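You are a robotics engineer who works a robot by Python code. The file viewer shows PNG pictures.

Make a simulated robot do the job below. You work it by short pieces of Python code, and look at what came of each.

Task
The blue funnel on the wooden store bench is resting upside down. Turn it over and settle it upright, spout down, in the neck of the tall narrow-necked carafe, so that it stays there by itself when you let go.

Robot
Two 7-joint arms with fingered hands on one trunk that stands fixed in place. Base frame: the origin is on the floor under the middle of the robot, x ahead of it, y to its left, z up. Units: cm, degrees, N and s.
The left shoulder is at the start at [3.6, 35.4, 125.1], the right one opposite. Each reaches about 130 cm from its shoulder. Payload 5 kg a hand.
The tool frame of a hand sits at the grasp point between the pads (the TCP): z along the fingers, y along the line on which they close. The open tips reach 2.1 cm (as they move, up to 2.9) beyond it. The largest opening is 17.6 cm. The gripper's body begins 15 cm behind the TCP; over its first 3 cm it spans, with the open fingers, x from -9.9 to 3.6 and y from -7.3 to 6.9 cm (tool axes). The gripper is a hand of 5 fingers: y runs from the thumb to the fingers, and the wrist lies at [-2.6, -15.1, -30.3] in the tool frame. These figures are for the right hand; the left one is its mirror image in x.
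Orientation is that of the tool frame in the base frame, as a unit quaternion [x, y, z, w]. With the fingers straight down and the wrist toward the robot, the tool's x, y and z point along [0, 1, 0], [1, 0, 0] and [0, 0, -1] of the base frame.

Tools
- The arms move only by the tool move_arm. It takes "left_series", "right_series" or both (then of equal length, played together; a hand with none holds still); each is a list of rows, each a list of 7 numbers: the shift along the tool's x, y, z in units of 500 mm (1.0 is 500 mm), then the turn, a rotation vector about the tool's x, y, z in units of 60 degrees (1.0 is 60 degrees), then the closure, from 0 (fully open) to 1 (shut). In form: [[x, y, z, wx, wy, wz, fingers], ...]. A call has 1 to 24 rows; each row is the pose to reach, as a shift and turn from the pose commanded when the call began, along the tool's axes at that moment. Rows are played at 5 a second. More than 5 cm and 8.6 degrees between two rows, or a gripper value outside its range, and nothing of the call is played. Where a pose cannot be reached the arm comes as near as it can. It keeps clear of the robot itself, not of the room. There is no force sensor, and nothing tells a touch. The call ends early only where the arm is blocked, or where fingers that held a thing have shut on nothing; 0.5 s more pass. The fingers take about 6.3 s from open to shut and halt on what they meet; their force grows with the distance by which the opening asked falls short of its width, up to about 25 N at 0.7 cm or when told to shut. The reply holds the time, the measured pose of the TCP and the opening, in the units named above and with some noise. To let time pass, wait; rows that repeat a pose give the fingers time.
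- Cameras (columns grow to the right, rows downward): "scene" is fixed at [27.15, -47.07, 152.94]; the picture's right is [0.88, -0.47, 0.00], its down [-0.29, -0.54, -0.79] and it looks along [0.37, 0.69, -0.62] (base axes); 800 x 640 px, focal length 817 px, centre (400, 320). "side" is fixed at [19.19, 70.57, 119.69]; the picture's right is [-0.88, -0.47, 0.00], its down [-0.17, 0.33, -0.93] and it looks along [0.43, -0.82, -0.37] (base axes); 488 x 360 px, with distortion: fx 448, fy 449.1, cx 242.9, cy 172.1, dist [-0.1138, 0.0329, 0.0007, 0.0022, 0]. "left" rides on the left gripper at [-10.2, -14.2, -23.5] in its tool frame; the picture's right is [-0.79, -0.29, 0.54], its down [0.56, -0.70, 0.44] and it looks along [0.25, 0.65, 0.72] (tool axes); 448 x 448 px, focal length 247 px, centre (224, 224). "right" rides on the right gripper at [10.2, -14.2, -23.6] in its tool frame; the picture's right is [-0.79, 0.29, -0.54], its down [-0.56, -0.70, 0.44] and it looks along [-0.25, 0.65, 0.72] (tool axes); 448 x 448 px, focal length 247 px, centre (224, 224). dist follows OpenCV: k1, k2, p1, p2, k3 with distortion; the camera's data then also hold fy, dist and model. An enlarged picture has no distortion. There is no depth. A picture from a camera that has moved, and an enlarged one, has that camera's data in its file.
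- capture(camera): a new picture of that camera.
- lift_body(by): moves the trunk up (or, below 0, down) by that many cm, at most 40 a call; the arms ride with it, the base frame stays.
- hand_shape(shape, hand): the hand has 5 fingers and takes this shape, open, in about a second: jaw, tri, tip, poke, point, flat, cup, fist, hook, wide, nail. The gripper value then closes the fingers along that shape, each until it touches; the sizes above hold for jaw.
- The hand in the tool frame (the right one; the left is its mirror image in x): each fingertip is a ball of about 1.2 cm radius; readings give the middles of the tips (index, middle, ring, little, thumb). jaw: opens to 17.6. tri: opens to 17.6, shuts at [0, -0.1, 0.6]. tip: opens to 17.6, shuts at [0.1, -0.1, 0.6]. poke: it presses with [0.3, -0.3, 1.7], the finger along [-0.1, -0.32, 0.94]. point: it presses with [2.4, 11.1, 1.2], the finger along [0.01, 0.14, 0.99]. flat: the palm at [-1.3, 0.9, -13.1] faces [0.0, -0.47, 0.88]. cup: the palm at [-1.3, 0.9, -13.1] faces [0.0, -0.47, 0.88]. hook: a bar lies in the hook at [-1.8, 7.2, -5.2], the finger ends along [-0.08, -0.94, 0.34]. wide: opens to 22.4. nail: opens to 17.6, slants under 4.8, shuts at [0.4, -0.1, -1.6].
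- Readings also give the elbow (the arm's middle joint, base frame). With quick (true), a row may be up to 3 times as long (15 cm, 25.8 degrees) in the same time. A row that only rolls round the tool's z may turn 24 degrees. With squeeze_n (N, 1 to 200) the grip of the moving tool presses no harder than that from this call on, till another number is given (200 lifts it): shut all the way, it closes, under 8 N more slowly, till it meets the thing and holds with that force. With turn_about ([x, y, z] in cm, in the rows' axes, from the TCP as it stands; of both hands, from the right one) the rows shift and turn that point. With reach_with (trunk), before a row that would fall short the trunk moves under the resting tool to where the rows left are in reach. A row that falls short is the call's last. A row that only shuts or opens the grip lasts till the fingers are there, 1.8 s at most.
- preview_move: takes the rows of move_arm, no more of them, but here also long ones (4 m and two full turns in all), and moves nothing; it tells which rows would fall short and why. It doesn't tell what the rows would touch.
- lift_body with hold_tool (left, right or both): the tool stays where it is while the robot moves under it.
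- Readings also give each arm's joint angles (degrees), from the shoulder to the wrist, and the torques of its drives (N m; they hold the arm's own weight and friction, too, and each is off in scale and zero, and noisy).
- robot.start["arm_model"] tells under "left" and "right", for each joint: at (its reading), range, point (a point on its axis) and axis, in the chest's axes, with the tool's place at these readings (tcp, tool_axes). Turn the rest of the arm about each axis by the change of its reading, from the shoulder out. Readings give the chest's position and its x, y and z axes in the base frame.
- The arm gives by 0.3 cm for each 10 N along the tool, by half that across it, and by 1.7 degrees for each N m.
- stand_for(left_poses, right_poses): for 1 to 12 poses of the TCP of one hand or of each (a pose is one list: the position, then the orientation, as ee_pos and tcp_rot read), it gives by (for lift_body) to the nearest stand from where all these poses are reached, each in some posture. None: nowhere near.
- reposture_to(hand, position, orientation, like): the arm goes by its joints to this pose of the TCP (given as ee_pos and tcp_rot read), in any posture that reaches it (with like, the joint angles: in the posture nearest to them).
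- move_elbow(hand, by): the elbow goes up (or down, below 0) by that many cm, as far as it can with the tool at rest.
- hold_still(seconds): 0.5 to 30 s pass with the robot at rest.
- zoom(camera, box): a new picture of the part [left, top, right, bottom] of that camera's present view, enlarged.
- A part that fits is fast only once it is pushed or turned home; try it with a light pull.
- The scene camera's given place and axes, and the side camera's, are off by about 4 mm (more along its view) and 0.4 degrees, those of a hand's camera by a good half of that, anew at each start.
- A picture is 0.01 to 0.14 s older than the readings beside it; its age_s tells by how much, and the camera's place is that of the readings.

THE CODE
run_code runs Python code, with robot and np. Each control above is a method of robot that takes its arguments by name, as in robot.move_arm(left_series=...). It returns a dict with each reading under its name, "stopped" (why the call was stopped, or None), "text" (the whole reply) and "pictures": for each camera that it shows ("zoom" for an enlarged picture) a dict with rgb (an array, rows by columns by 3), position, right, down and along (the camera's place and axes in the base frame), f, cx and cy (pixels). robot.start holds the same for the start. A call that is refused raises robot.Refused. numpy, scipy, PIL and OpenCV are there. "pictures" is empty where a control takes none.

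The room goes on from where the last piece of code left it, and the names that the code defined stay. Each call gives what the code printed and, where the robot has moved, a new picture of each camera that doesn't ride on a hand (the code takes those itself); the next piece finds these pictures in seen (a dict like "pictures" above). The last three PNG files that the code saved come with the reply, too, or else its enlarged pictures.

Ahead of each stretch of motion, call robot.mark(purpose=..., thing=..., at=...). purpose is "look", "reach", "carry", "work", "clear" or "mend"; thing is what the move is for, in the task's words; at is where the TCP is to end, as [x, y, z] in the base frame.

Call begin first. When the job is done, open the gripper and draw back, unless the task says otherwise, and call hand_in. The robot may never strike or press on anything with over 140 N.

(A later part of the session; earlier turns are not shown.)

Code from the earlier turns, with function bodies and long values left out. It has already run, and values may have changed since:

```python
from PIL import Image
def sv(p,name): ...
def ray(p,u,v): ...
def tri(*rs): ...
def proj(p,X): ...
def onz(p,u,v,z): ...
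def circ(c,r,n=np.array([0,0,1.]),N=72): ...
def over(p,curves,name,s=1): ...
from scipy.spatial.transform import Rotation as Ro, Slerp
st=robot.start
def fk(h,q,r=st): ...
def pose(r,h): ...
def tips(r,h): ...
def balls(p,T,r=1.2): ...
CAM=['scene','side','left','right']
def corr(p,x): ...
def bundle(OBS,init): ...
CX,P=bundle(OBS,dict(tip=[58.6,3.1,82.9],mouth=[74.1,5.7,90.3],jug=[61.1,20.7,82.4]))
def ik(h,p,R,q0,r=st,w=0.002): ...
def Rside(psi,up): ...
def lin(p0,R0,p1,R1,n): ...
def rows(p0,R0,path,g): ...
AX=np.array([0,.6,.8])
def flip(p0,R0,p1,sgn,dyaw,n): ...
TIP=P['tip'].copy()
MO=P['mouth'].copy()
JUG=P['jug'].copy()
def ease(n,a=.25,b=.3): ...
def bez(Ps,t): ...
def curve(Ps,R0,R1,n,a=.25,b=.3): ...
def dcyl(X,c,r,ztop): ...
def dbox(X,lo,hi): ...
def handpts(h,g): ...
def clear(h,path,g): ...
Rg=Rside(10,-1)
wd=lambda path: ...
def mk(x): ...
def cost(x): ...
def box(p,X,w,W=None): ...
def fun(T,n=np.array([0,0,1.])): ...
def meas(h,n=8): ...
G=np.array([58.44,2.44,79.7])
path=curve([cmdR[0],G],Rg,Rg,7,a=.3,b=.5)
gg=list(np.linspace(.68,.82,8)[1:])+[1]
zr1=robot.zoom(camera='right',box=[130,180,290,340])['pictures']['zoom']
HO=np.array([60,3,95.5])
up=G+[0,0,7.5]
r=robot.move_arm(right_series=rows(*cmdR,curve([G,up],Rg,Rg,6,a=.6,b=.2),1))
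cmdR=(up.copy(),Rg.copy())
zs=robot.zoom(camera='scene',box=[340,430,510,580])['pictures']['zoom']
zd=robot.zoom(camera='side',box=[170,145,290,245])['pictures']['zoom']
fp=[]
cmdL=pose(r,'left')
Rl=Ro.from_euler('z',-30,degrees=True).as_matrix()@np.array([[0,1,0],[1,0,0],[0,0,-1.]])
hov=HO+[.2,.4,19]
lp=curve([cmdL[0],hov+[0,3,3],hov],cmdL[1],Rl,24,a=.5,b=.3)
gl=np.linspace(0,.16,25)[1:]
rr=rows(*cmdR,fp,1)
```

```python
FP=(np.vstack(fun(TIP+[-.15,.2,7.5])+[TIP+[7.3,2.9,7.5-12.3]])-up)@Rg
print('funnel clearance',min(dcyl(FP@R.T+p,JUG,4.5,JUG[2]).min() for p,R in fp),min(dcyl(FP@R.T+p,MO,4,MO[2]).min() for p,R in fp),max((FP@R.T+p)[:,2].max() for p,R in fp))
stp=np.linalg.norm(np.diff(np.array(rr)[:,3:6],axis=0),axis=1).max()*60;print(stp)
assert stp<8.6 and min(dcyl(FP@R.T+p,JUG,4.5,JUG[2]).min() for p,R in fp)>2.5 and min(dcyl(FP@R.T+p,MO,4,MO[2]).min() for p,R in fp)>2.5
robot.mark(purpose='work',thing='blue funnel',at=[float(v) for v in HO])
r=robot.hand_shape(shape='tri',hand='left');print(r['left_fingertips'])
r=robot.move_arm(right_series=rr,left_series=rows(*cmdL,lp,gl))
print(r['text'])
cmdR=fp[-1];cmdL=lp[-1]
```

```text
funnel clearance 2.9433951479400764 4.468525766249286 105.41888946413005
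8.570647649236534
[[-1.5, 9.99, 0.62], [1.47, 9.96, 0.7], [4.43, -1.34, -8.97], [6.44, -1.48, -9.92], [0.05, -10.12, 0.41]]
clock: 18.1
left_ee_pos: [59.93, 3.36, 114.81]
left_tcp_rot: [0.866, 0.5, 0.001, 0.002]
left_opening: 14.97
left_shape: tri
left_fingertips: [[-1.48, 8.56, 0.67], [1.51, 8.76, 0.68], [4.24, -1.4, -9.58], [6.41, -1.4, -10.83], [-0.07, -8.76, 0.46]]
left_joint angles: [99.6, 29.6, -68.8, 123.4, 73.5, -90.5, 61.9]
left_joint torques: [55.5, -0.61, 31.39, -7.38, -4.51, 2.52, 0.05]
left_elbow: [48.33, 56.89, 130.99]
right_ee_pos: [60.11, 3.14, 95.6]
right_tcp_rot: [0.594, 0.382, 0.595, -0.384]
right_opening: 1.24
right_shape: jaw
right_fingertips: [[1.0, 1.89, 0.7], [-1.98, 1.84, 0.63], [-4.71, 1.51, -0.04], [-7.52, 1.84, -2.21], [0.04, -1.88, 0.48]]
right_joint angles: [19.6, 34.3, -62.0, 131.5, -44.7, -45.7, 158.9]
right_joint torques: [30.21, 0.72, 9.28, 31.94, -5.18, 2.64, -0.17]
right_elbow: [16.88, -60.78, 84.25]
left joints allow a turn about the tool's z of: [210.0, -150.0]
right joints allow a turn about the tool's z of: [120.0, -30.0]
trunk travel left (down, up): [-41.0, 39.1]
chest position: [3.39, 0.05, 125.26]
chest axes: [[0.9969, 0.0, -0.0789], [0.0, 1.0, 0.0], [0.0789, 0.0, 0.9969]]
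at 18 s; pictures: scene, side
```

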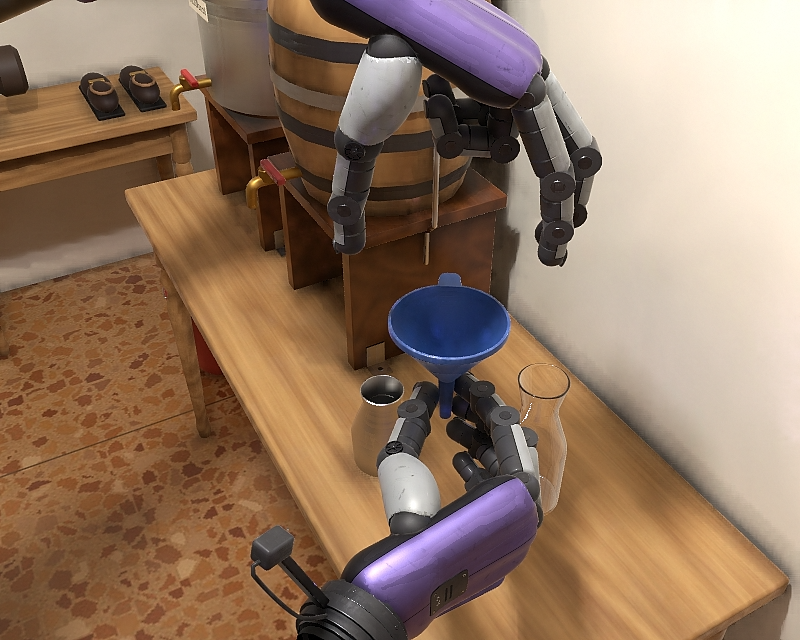

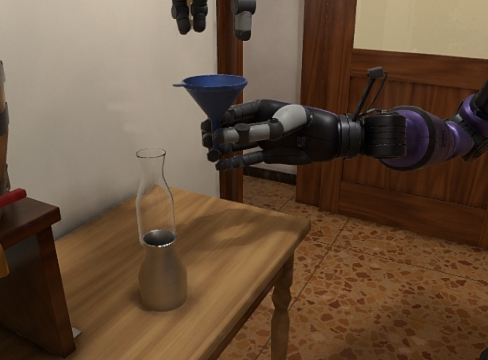

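```python
pr,Rr=pose(r,'right')
T2=((TIP+[-.15,.2,7.5]-up)@Rg)@cmdR[1].T+cmdR[0];print(T2)
dn=np.array([0,0,-1.])
def views(X,ws,cams=CAM):
    Z={}
    for c in cams:
        p=robot.capture(camera=c)['pictures'][c]
        w=ws*p['f']/((X-p['position'])@p['along'])
        Z[c]=robot.zoom(camera=c,box=box(p,X,w))['pictures']['zoom']
    return Z
Z=views(T2+[0,0,9],11)
for c in CAM:
    p=corr(Z[c],CX[c]);over(p,fun(T2,dn)+balls(p,tips(r,'left')[[0,1,4]]),c+'.png',1.4 if c=='scene' else 2)
def cat(ns,out):
    ims=[Image.open(n+'.png') for n in ns];o=Image.new('RGB',(sum(i.width for i in ims),max(i.height for i in ims)));x=0
    for i in ims:o.paste(i,(x,0));x+=i.width
    o.save(out)
cat(['scene'],'a.png');cat(['side'],'b.png');cat(['left','right'],'c.png')
```

```text
[60.27  3.31 92.65]
at 18 s; pictures: a.png, b.png, c.png
```

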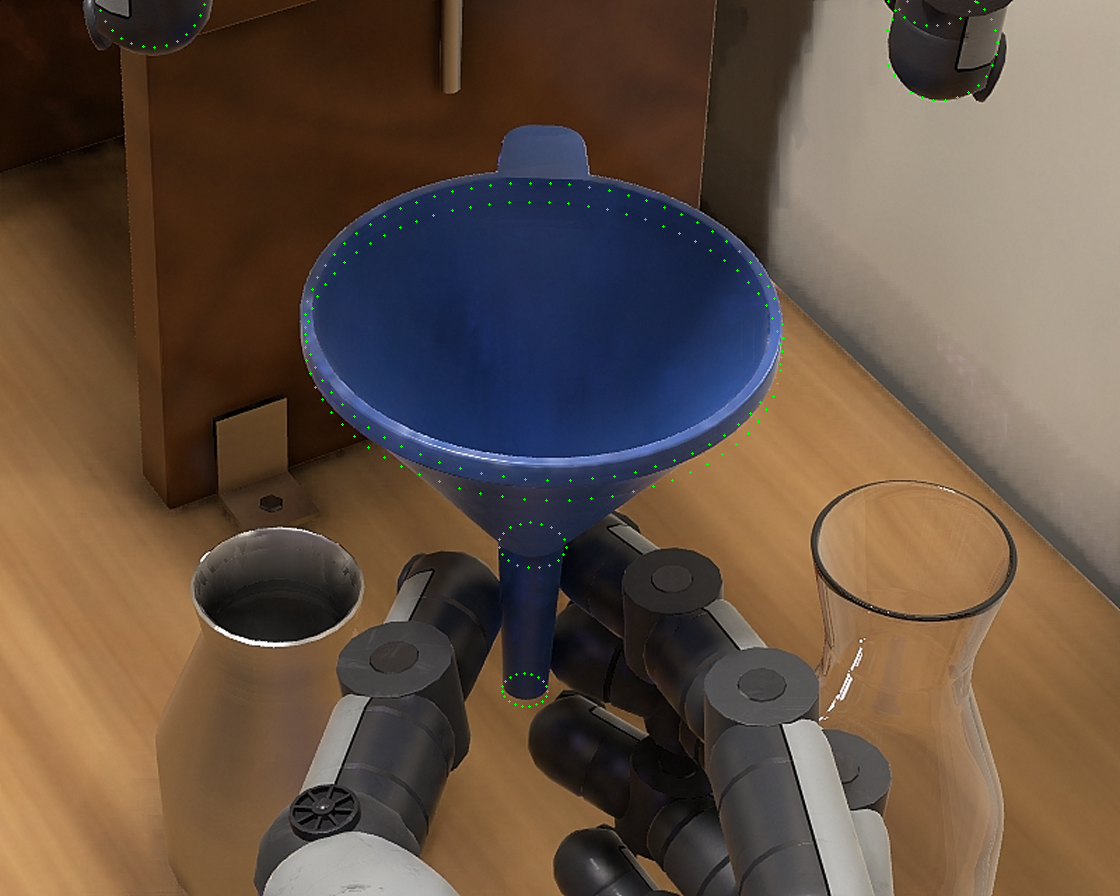

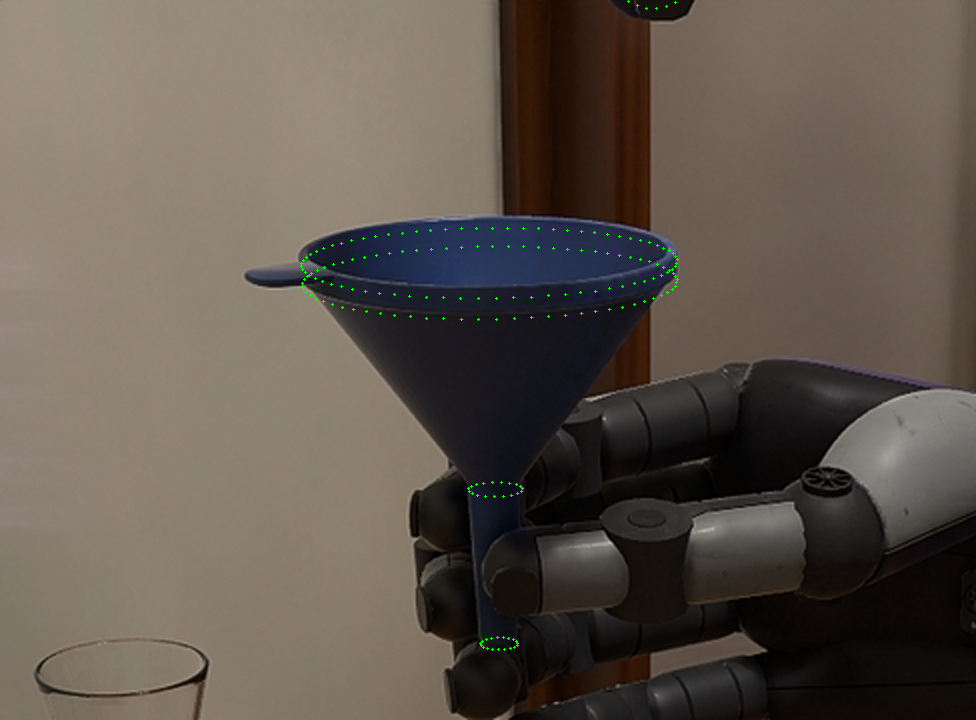

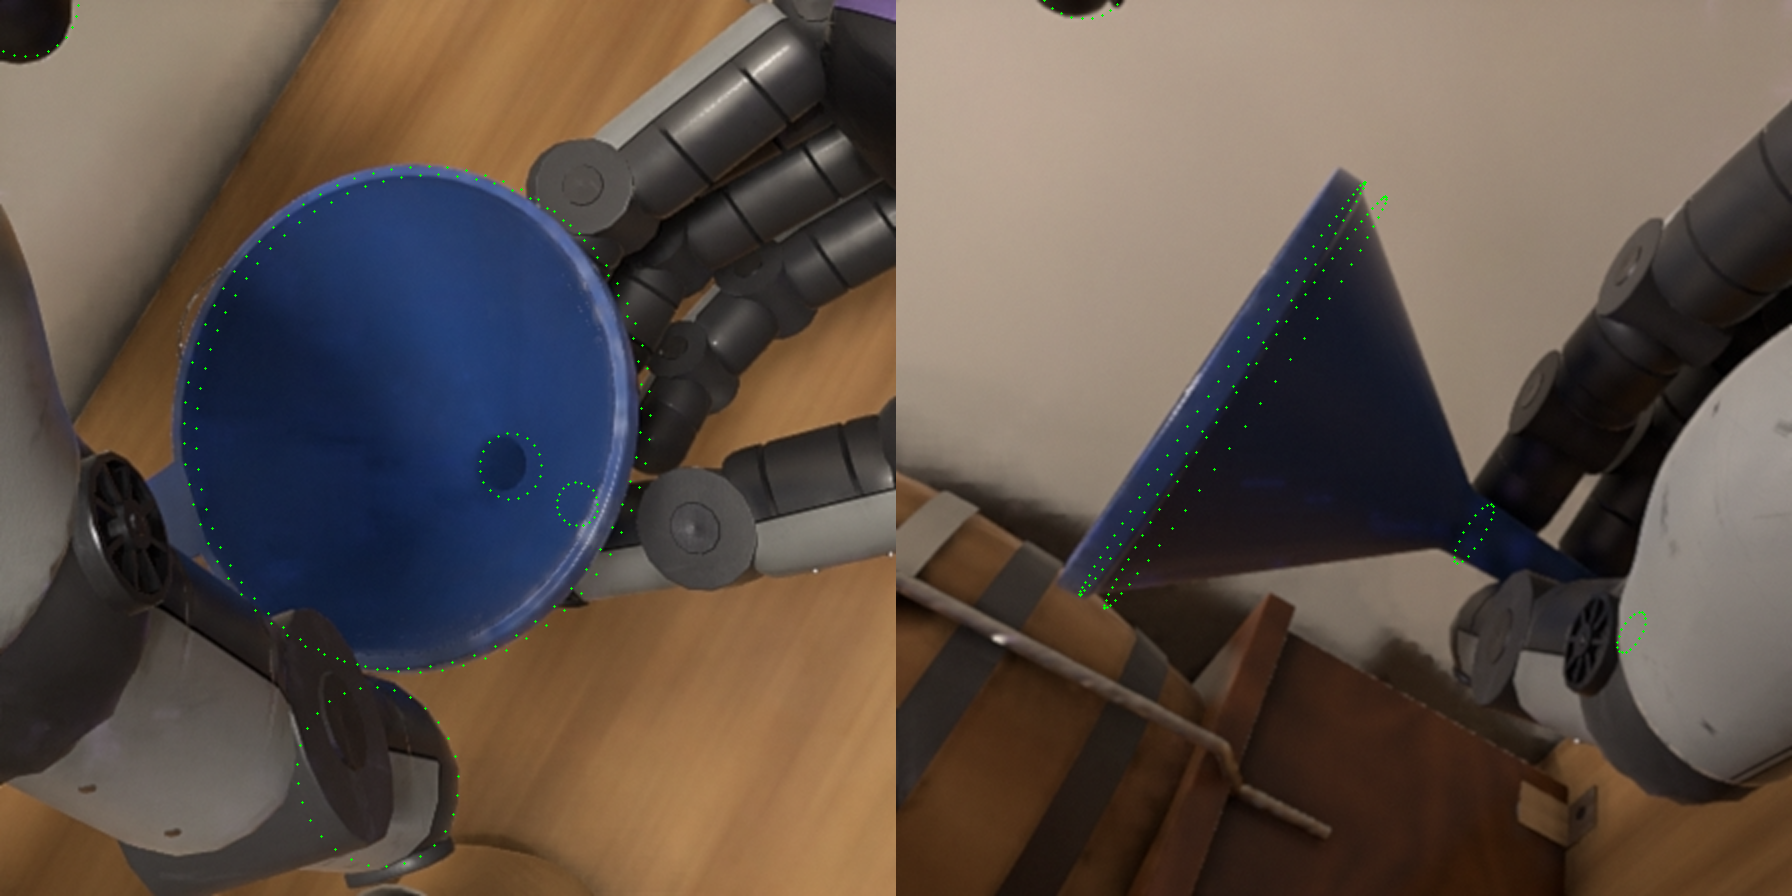

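```python
cmdL=(np.array([60.02,3.38,114.7]),Rl.copy())
GL=np.array([60.33,3.4,104.6])
path=curve([cmdL[0],GL],Rl,Rl,9,a=.3,b=.5);path.append(path[-1])
gg=list(np.linspace(.16,.255,10)[1:])+[1]
rw=rows(*cmdL,path,gg)
t=robot.preview_move(left_series=rw)['text'];print(t);assert 'every row is in reach' in t
robot.mark(purpose='reach',thing='blue funnel',at=[float(v) for v in GL])
r=robot.move_arm(left_series=rw,squeeze_n=10)
cmdL=path[-1]
print(r['text'])
def fun(T,n=np.array([0,0,1.])):
    T=np.array(T);return [circ(T,.6,n,20),circ(T-n*5.15,.85,n,20),circ(T-n*11.8,5.72,n),circ(T-n*12.5,5.72,n)]
T2=np.array([60.25,3.45,92.85])
Z=views(T2+[0,0,9],11)
for c in CAM:
    p=corr(Z[c],CX[c]);over(p,fun(T2,dn),c+'.png',1.4 if c=='scene' else 2)
cat(['scene'],'a.png');cat(['side'],'b.png');cat(['left','right'],'c.png')
```

```text
every row is in reach
left fingertips at the last pose, as now bent (base frame): [[67.1, -2.2, 103.9], [68.7, 0.4, 103.9], [61.4, 7.8, 114.2], [62.3, 9.6, 115.4], [52.8, 7.8, 104.1]]
clock: 22.0
left_ee_pos: [60.27, 3.39, 104.42]
left_tcp_rot: [0.866, 0.5, 0.0, -0.002]
left_opening: 10.08
left_shape: tri
left_fingertips: [[-1.55, 6.22, 0.64], [1.5, 6.23, 0.67], [4.33, -1.16, -10.48], [6.2, -1.24, -11.47], [-0.04, -6.44, 0.51]]
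left_joint angles: [92.6, 31.2, -74.5, 127.0, 63.9, -86.5, 63.6]
left_joint torques: [57.04, -0.15, 33.36, -3.76, -4.77, 2.25, 0.21]
left_elbow: [48.12, 58.11, 125.26]
right_ee_pos: [60.14, 3.13, 95.61]
right_tcp_rot: [0.594, 0.382, 0.595, -0.384]
right_opening: 1.23
right_shape: jaw
right_fingertips: [[1.0, 1.9, 0.67], [-1.98, 1.84, 0.63], [-4.71, 1.51, -0.04], [-7.52, 1.84, -2.21], [0.04, -1.88, 0.48]]
right_joint angles: [19.8, 34.3, -62.0, 131.7, -44.4, -45.9, 158.7]
right_joint torques: [29.28, 0.67, 8.64, 31.63, -5.12, 2.95, -0.18]
right_elbow: [17.14, -60.78, 83.99]
left joints allow a turn about the tool's z of: [220.0, -140.0]
trunk travel left (down, up): [-41.0, 39.1]
chest position: [3.49, -0.07, 125.03]
chest axes: [[0.9968, 0.0, -0.0798], [0.0, 1.0, 0.0], [0.0798, 0.0, 0.9968]]
at 22 s; pictures: scene, side, a.png, b.png, c.png
```

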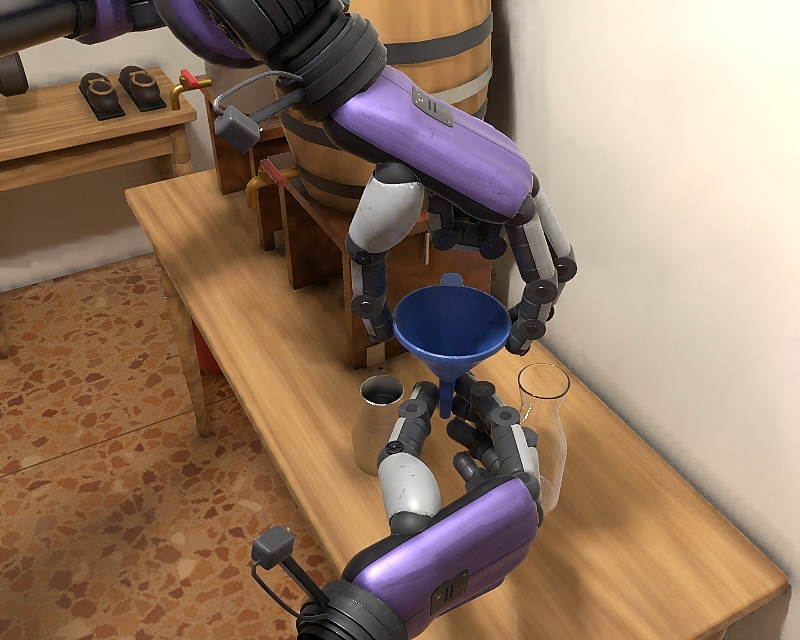

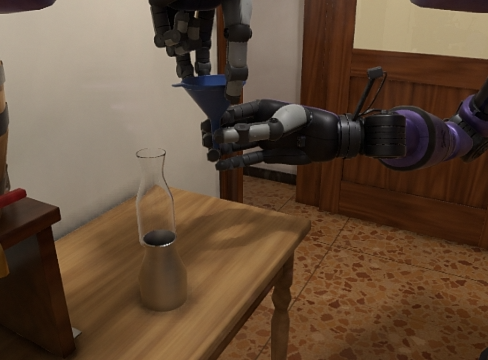

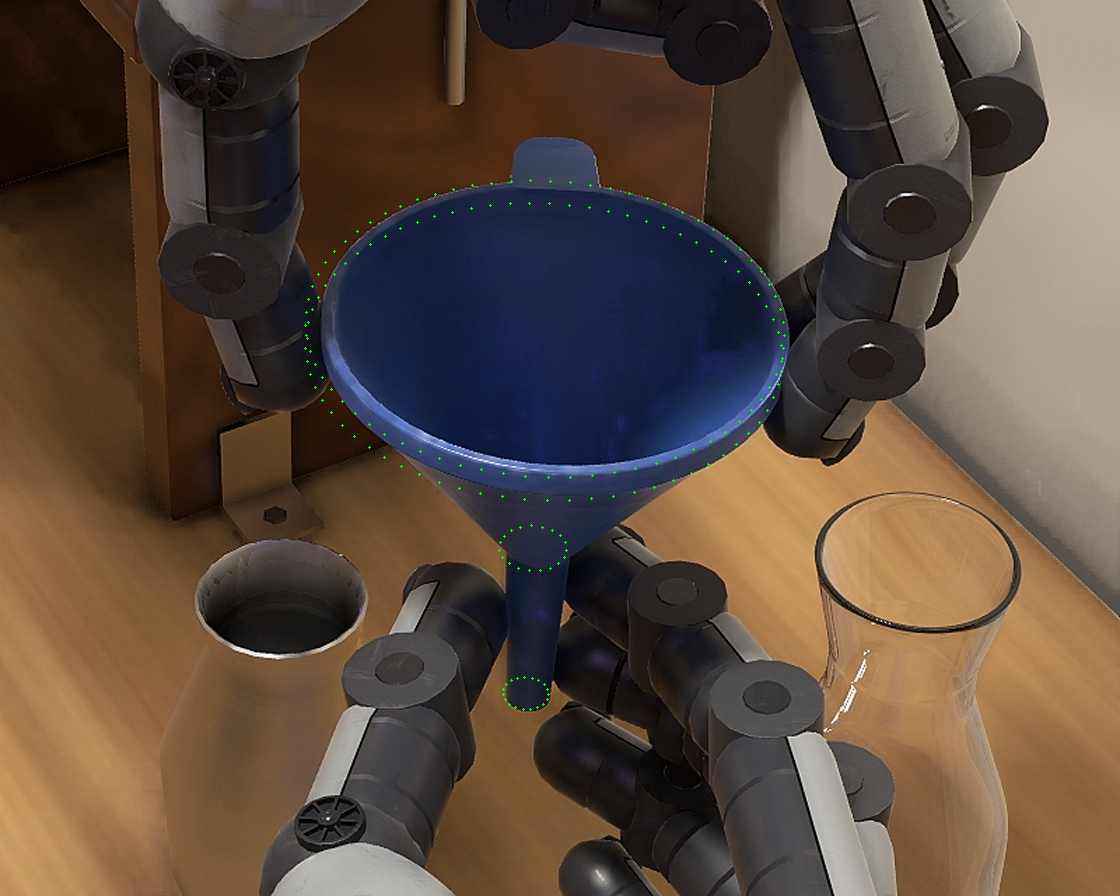

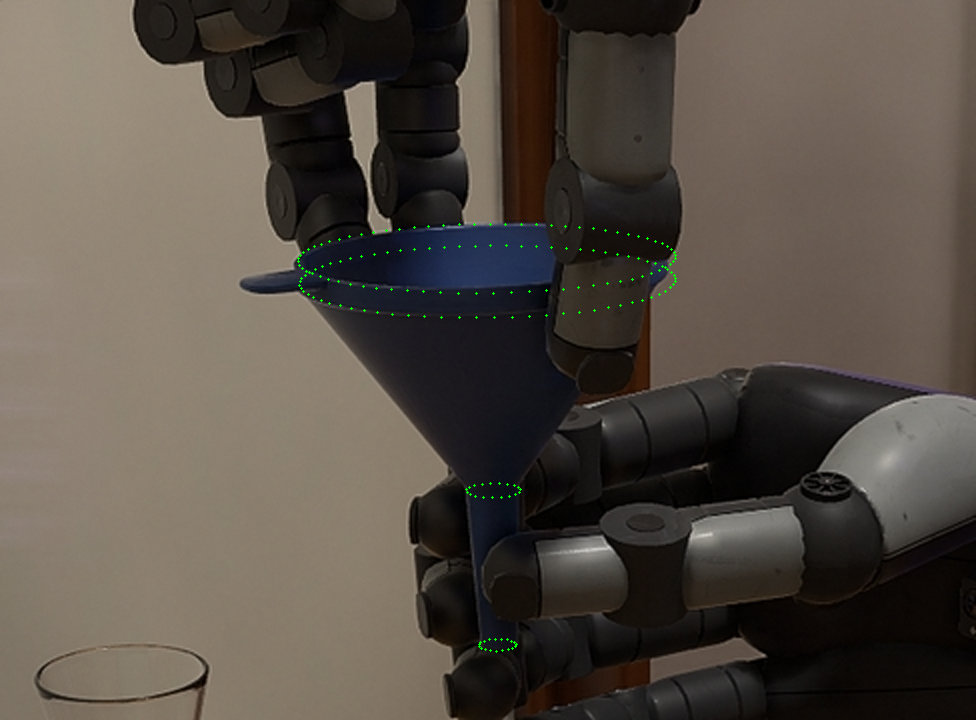

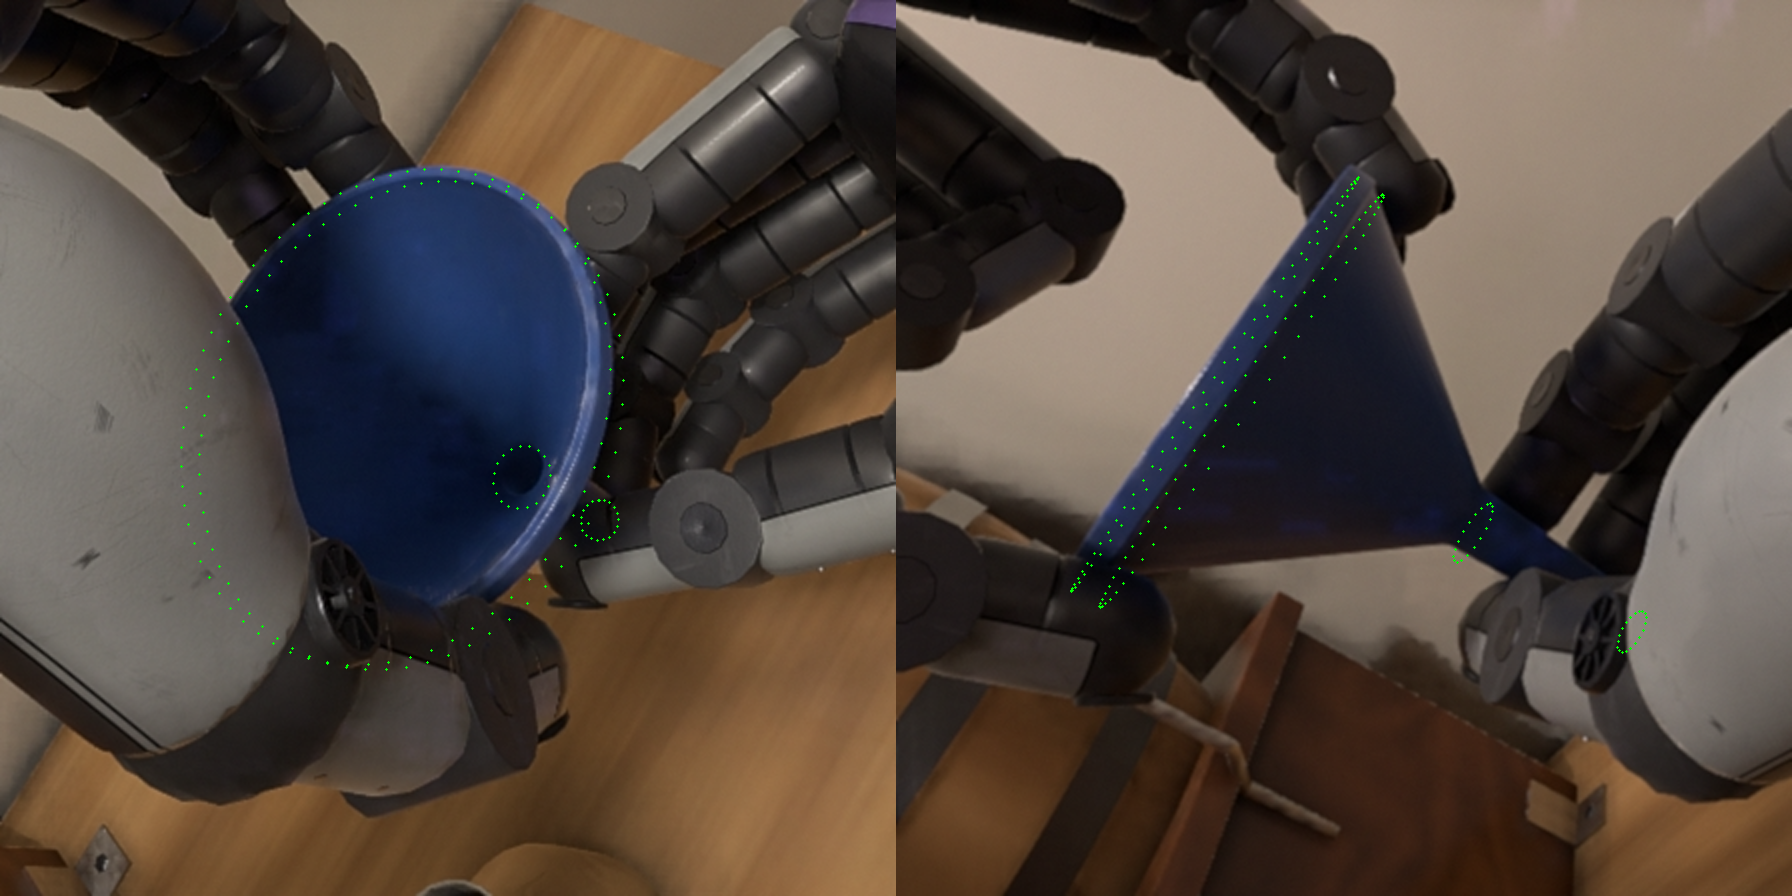

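```python
back=np.array([56.5,-11,94.])
path=[cmdR]+curve([cmdR[0],cmdR[0]-cmdR[1][:,2]*7-[0,0,.5],back],cmdR[1],cmdR[1],10,a=.4,b=.3)
gg=[.79]+list(np.linspace(.79,.48,11)[1:])
rw=rows(*cmdR,path,gg)
print(clear('right',path,gg).min(0))
t=robot.preview_move(right_series=rw)['text'];print(t);assert 'every row is in reach' in t
robot.mark(purpose='clear',thing='blue funnel',at=[float(v) for v in back])
r=robot.move_arm(right_series=rw);cmdR=path[-1]
print(r['text'])
Z=views(T2+[5,0,4],14)
for c in CAM:
    p=corr(Z[c],CX[c]);over(p,fun(T2,dn)+[circ(MO,2.95)],c+'.png',1.4 if c=='scene' else 2)
cat(['scene'],'a.png');cat(['side'],'b.png');cat(['left','right'],'c.png')
```

```text
[13.7   4.93  9.41  2.5  10.13 31.26 27.11]
every row is in reach
right fingertips at the last pose, as now bent (base frame): [[58.4, -11.0, 95.0], [58.4, -11.1, 92.0], [57.8, -11.5, 89.2], [57.3, -13.6, 86.5], [55.0, -9.7, 94.0]]
clock: 25.5
left_ee_pos: [60.3, 3.38, 104.43]
left_tcp_rot: [0.866, 0.5, 0.001, -0.001]
left_opening: 7.62
left_shape: tri
left_fingertips: [[-1.62, 4.8, 0.6], [1.54, 5.03, 0.71], [4.43, -0.88, -11.5], [6.5, -0.92, -12.38], [-0.05, -5.01, 0.57]]
left_joint angles: [92.4, 31.2, -74.6, 127.0, 63.6, -86.3, 63.7]
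left_joint torques: [55.69, -0.81, 33.87, -2.91, -4.5, 2.12, 0.2]
left_elbow: [47.94, 58.51, 124.68]
right_ee_pos: [56.49, -11.04, 94.09]
right_tcp_rot: [0.594, 0.384, 0.593, -0.385]
right_opening: 8.91
right_shape: jaw
right_fingertips: [[1.14, 5.81, 0.7], [-2.03, 5.72, 0.72], [-4.9, 5.9, -0.03], [-7.52, 6.3, -2.09], [0.06, -5.88, 0.53]]
right_joint angles: [-9.8, 39.2, -30.2, 137.3, -35.6, -22.2, 148.1]
right_joint torques: [17.51, 11.01, 5.21, 34.77, -2.81, 3.98, -0.29]
right_elbow: [-2.81, -65.28, 85.6]
right joints allow a turn about the tool's z of: [30.0, -300.0]
trunk travel left (down, up): [-41.0, 39.1]
chest position: [3.42, -0.01, 125.25]
chest axes: [[0.9969, 0.0, -0.079], [0.0, 1.0, 0.0], [0.079, 0.0, 0.9969]]
at 25 s; pictures: scene, side, a.png, b.png, c.png
```

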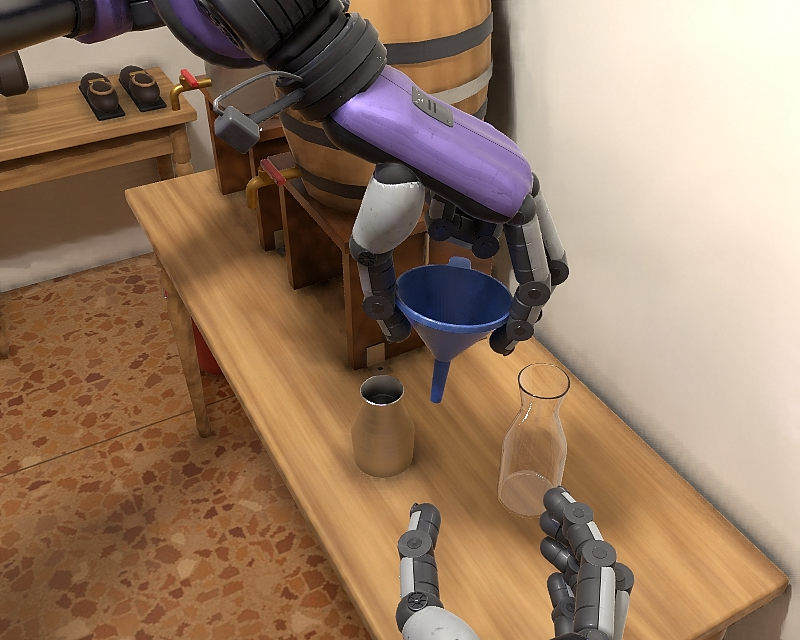

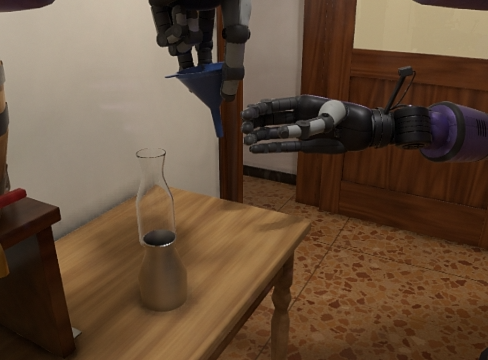

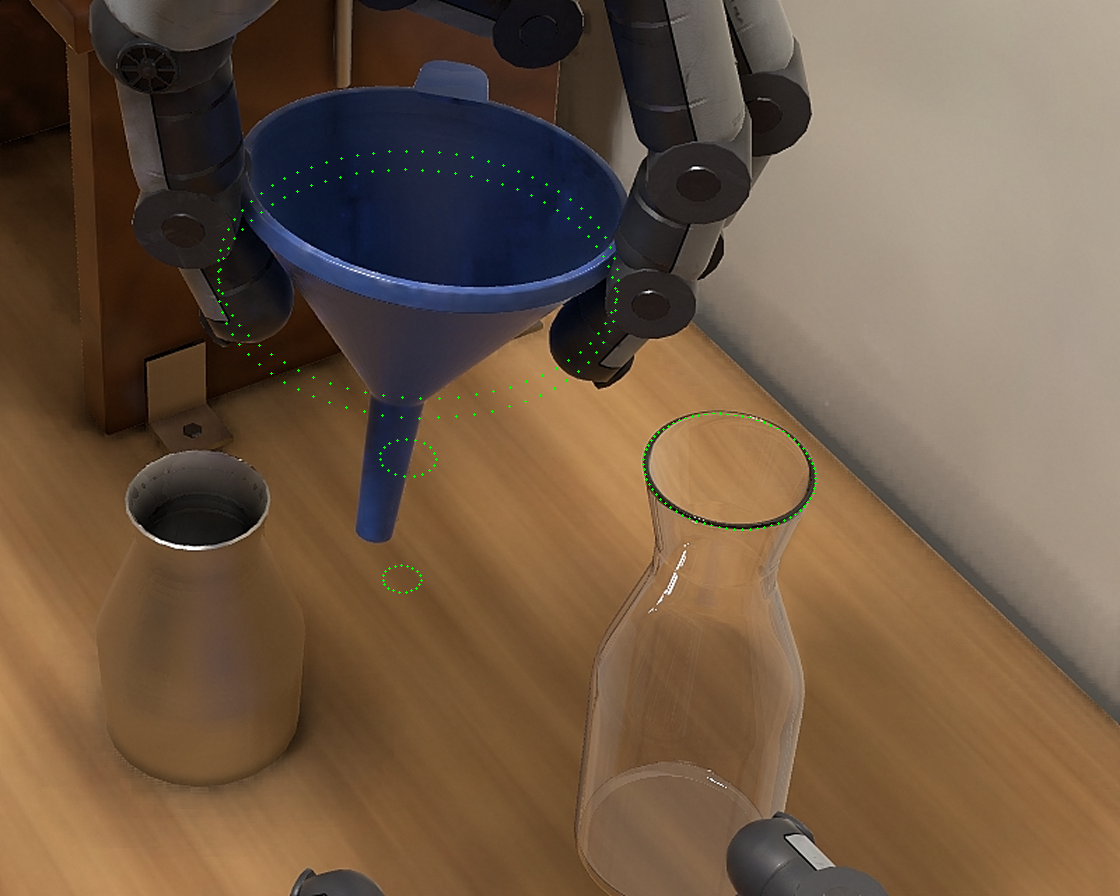

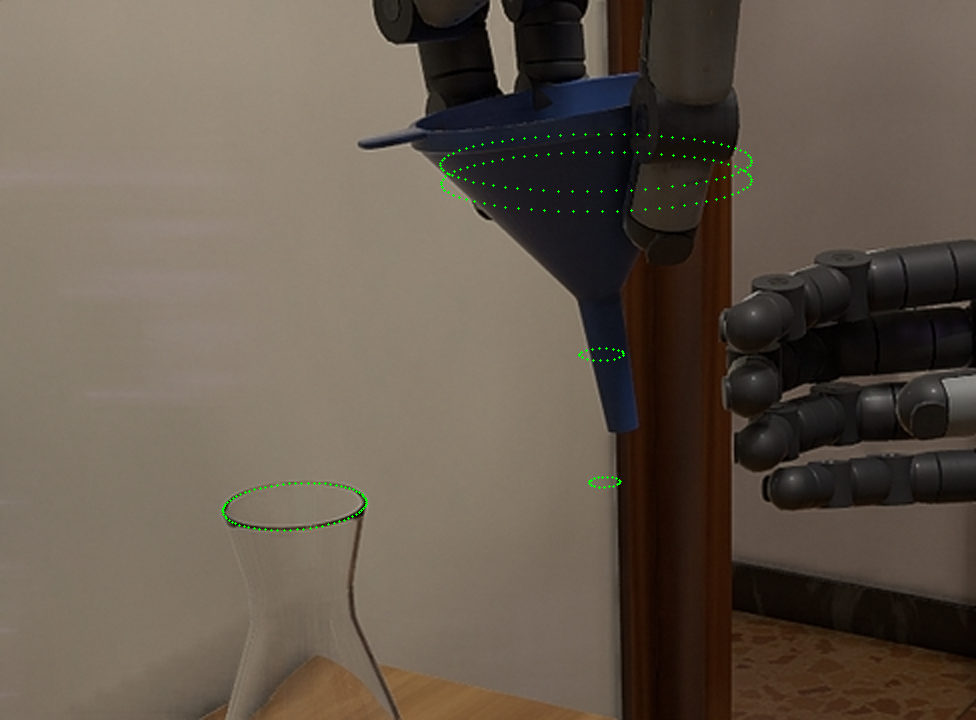

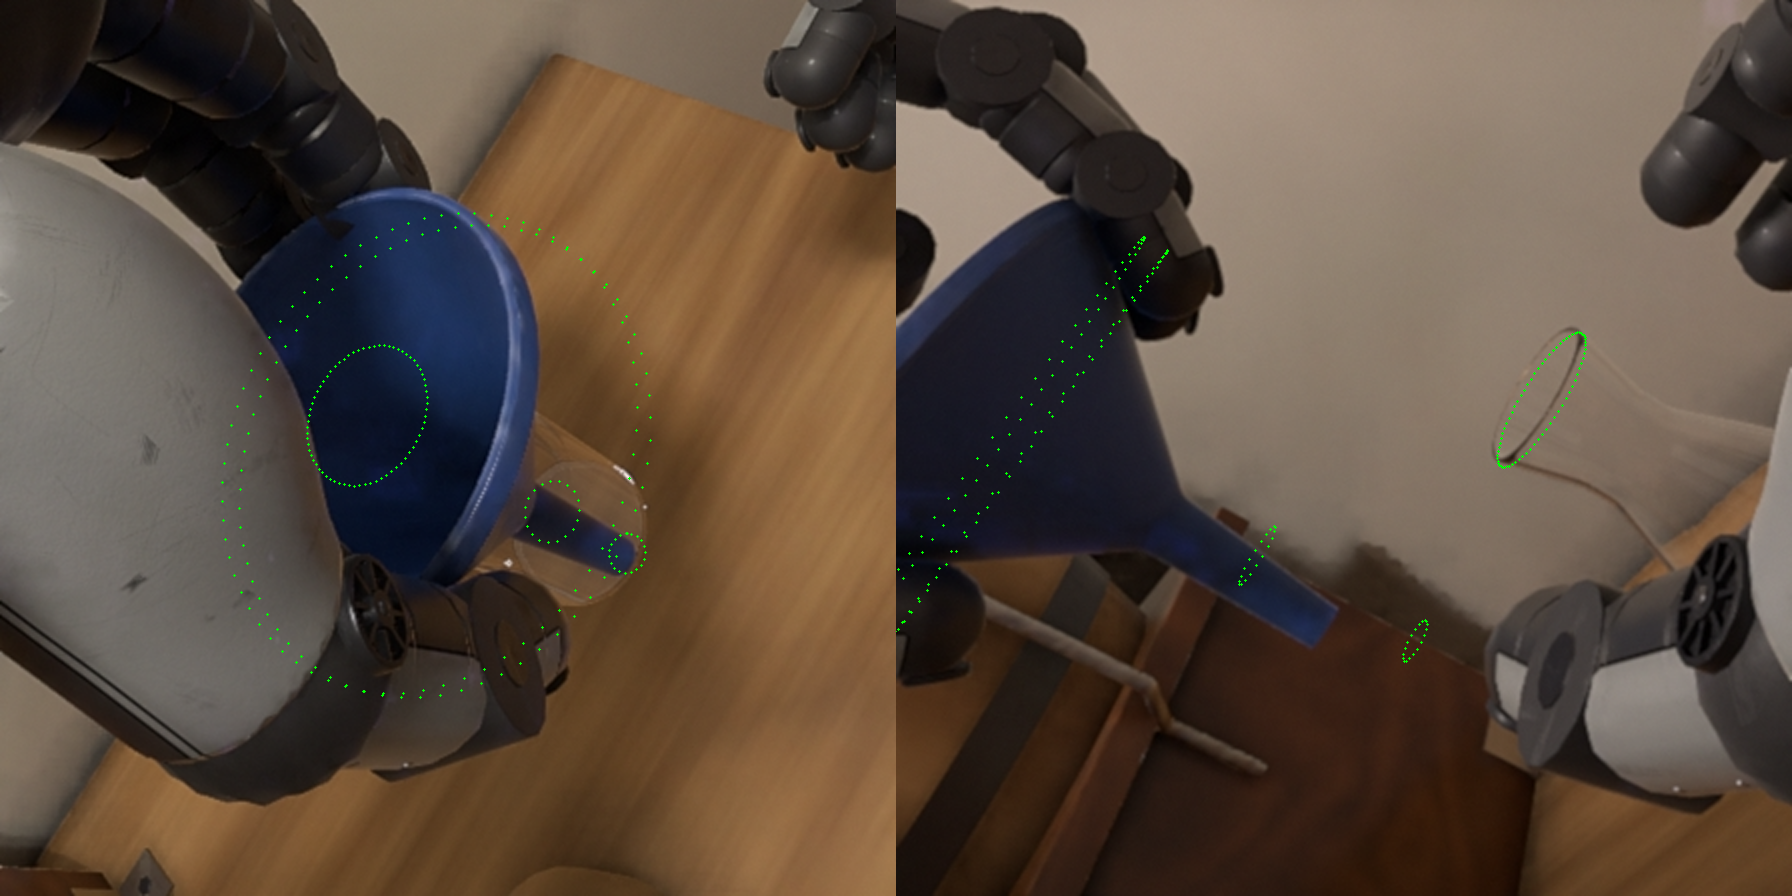

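```python
Zc={c:corr(Z[c],CX[c]) for c in CAM}
tp,e=tri(ray(Zc['scene'],374/1.4,531/1.4),ray(Zc['side'],623/2,429/2),ray(Zc['right'],(1325-896)/2,627/2),ray(Zc['left'],623/2,556/2));print(tp,e)
bs,e=tri(ray(Zc['scene'],397/1.4,392/1.4),ray(Zc['side'],600/2,296/2),ray(Zc['right'],(1163-896)/2,522/2));print(bs,e)
rc,e=tri(ray(Zc['scene'],438/1.4,190/1.4),ray(Zc['side'],566/2,101/2));print(rc,e)
for a in (bs-tp,rc-tp): print(np.linalg.norm(a),a/np.linalg.norm(a),np.degrees(np.arccos(a[2]/np.linalg.norm(a))))
ax=(rc-tp)/np.linalg.norm(rc-tp)
for c in CAM: over(Zc[c],fun(tp,-ax),c+'.png',1.4 if c=='scene' else 2)
cat(['scene'],'a.png');cat(['side'],'b.png');cat(['left','right'],'c.png')
```

```text
[59.22  3.54 95.3 ] [0.02, 0.13, 0.17, 0.14]
[ 60.01   3.81 100.49] [0.03, 0.13, 0.15]
[ 61.16   3.94 107.49] [0.02, 0.02]
5.257713122988137 [0.15 0.05 0.99] 9.201639655041696
12.354253524300168 [0.16 0.03 0.99] 9.236687646894026
at 25 s; pictures: a.png, b.png, c.png
```

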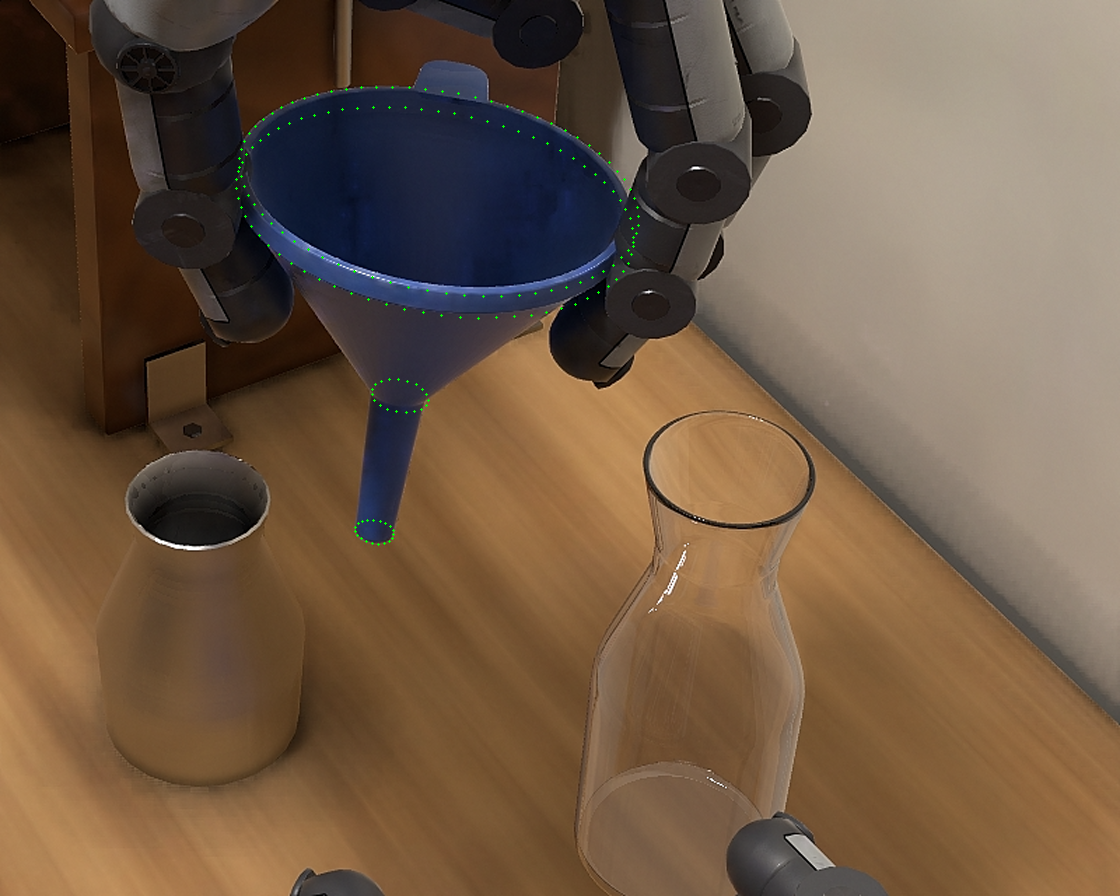

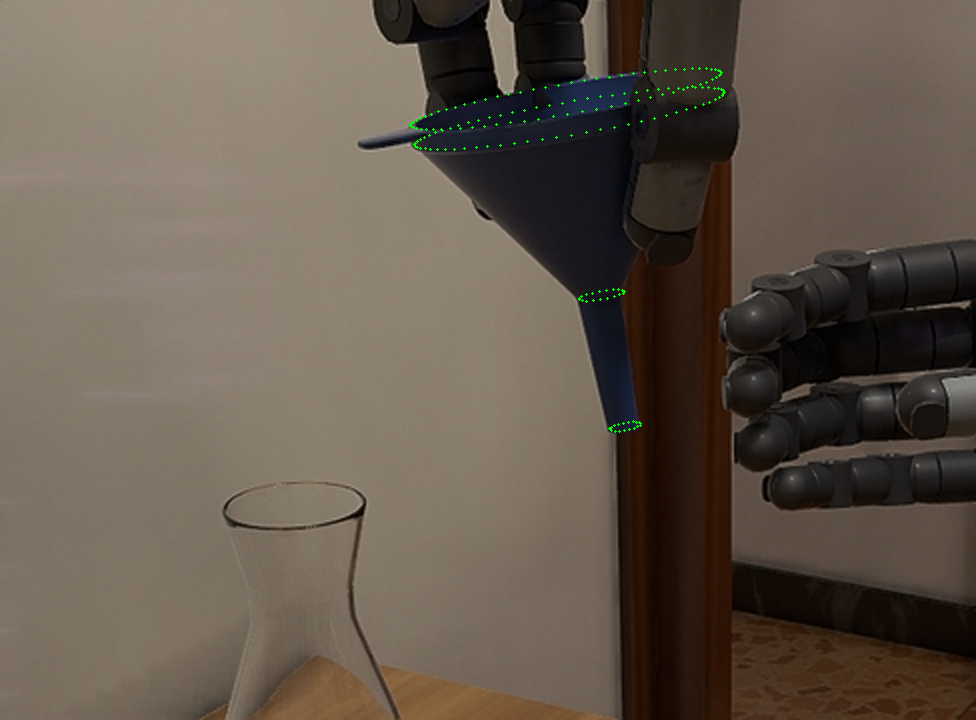

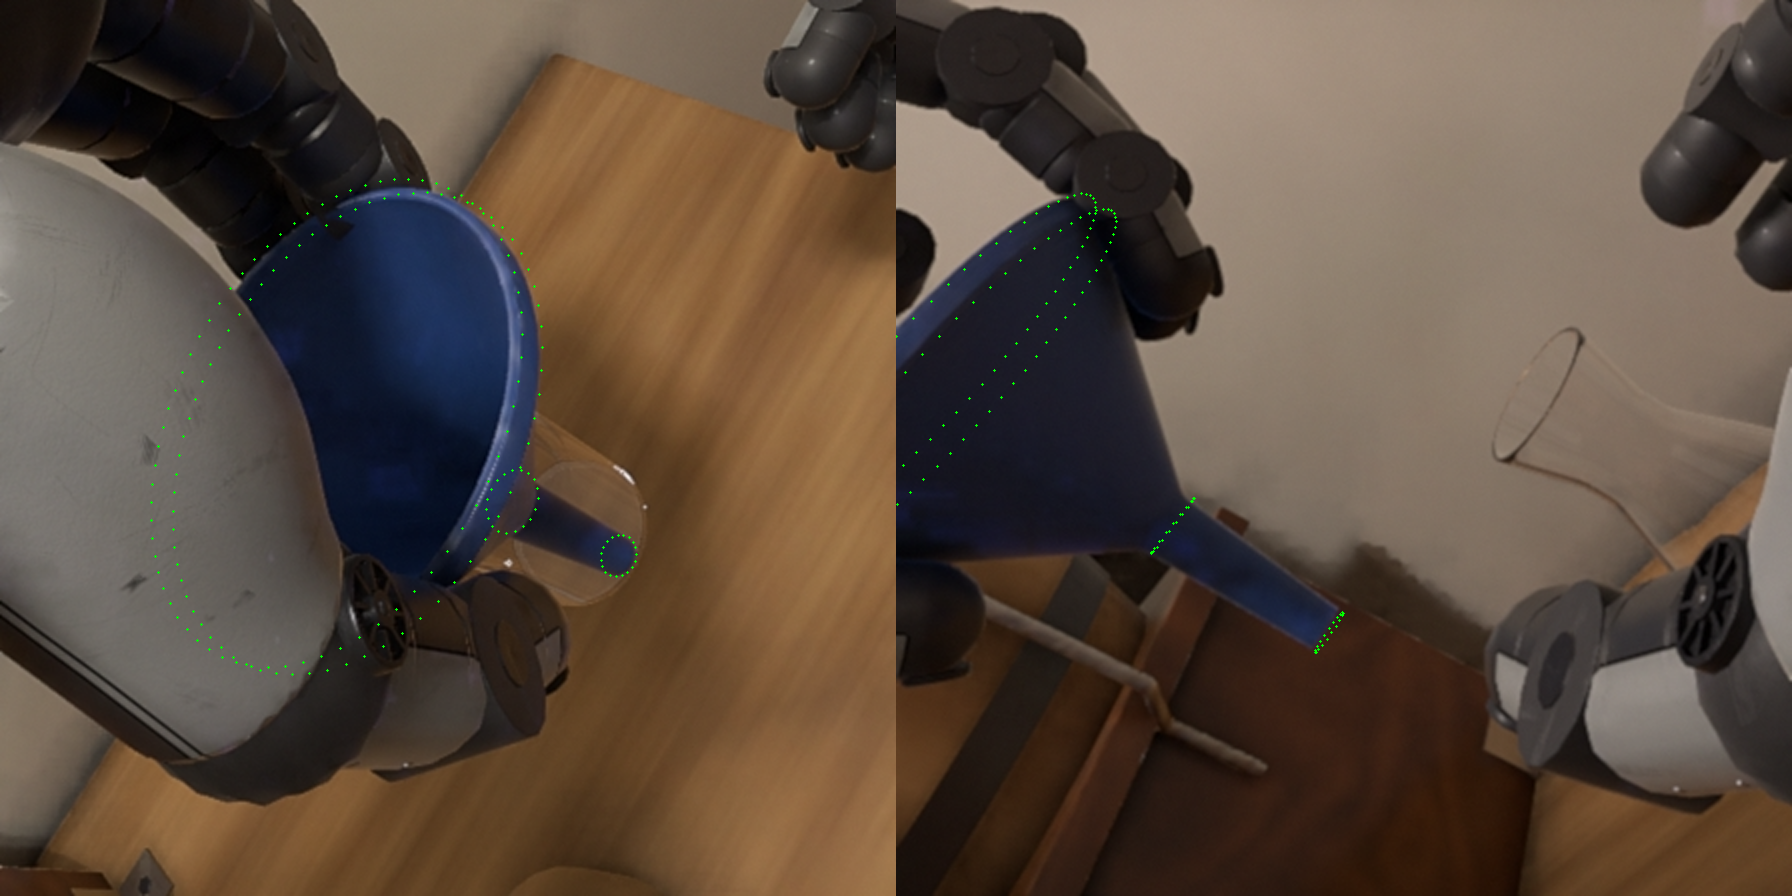

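```python
cmdL=(np.array([60.3,3.39,104.47]),Rl.copy())
ax=np.array([.156,.038,.987]);ax/=np.linalg.norm(ax)
def level(ax):
    v=np.cross(ax,[0,0,1.]);return Ro.from_rotvec(v/np.linalg.norm(v)*np.arccos(ax[2])).as_matrix()
Q=level(ax);R2=Q@Rl
tipT=Rl.T@(tp-cmdL[0])
above=np.array([MO[0],MO[1],91.4])-R2@tipT
seat=above-[0,0,9.2]
path=curve([cmdL[0],np.array([above[0]-1,above[1],cmdL[0][2]]),above],Rl,R2,12,a=.35,b=.4)
print(np.array([p+R@tipT for p,R in path]))
print('tips when seated',np.array(r['left_fingertips'])[[0,1,4]]@R2.T+seat-MO)
t=robot.preview_move(left_series=rows(*cmdL,path+[(seat,R2)],1))['text'];print(t);assert 'every row is in reach' in t
robot.mark(purpose='carry',thing='blue funnel',at=[float(v) for v in seat])
r=robot.move_arm(left_series=rows(*cmdL,path,1));cmdL=path[-1]
print(r['text']);print(above)
T3=np.array([MO[0],MO[1],91.4])
Z=views(T3+[0,0,5],10)
Zc={c:corr(Z[c],CX[c]) for c in CAM}
for c in CAM: over(Zc[c],fun(T3,dn)+[circ(MO,2.95)],c+'.png',1.4 if c=='scene' else 2)
cat(['scene'],'a.png');cat(['side'],'b.png');cat(['left','right'],'c.png')
```

```text
[[59.64  3.58 95.3 ]
 [60.89  3.7  95.27]
 [62.85  3.88 95.2 ]
 [65.34  4.12 95.02]
 [67.95  4.37 94.68]
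 [70.13  4.58 94.2 ]
 [71.9   4.75 93.6 ]
 [73.17  4.87 92.91]
 [73.9   4.94 92.29]
 [74.29  4.98 91.81]
 [74.47  5.   91.51]
 [74.52  5.   91.4 ]]
tips when seated [[ 3.05 -4.29  1.2 ]
 [ 4.82 -1.67  1.46]
 [-4.59  2.    0.26]]
every row is in reach
left fingertips at the last pose, as now bent (base frame): [[77.7, 0.8, 91.4], [79.4, 3.3, 91.6], [73.9, 8.3, 103.3], [74.7, 10.1, 104.4], [70.0, 7.1, 90.5]]
clock: 28.2
left_ee_pos: [74.17, 4.51, 100.68]
left_tcp_rot: [0.864, 0.497, 0.077, 0.023]
left_opening: 7.58
left_shape: tri
left_fingertips: [[-1.54, 4.85, 0.61], [1.54, 5.03, 0.71], [4.43, -0.88, -11.5], [6.5, -0.92, -12.38], [-0.05, -5.01, 0.57]]
left_joint angles: [89.8, 31.2, -79.5, 116.0, 51.3, -77.4, 53.4]
left_joint torques: [62.79, -1.17, 37.18, 2.39, -4.7, 2.53, 0.44]
left_elbow: [48.11, 58.06, 122.82]
right_ee_pos: [56.53, -11.04, 94.12]
right_tcp_rot: [0.594, 0.383, 0.594, -0.385]
right_opening: 8.91
right_shape: jaw
right_fingertips: [[1.14, 5.81, 0.7], [-2.03, 5.72, 0.72], [-4.9, 5.9, -0.03], [-7.52, 6.3, -2.09], [0.06, -5.88, 0.53]]
right_joint angles: [-9.8, 39.1, -30.2, 137.4, -35.6, -22.4, 148.0]
right_joint torques: [16.27, 10.93, 5.22, 34.72, -2.86, 4.14, -0.18]
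right_elbow: [-2.6, -65.63, 85.56]
left joints allow a turn about the tool's z of: [200.0, -130.0]
trunk travel left (down, up): [-41.0, 39.1]
chest position: [3.43, -0.08, 125.17]
chest axes: [[0.9968, 0.0, -0.0796], [0.0, 1.0, 0.0001], [0.0796, -0.0001, 0.9968]]
[ 74.16   4.5  100.62]
at 28 s; pictures: scene, side, a.png, b.png, c.png
```

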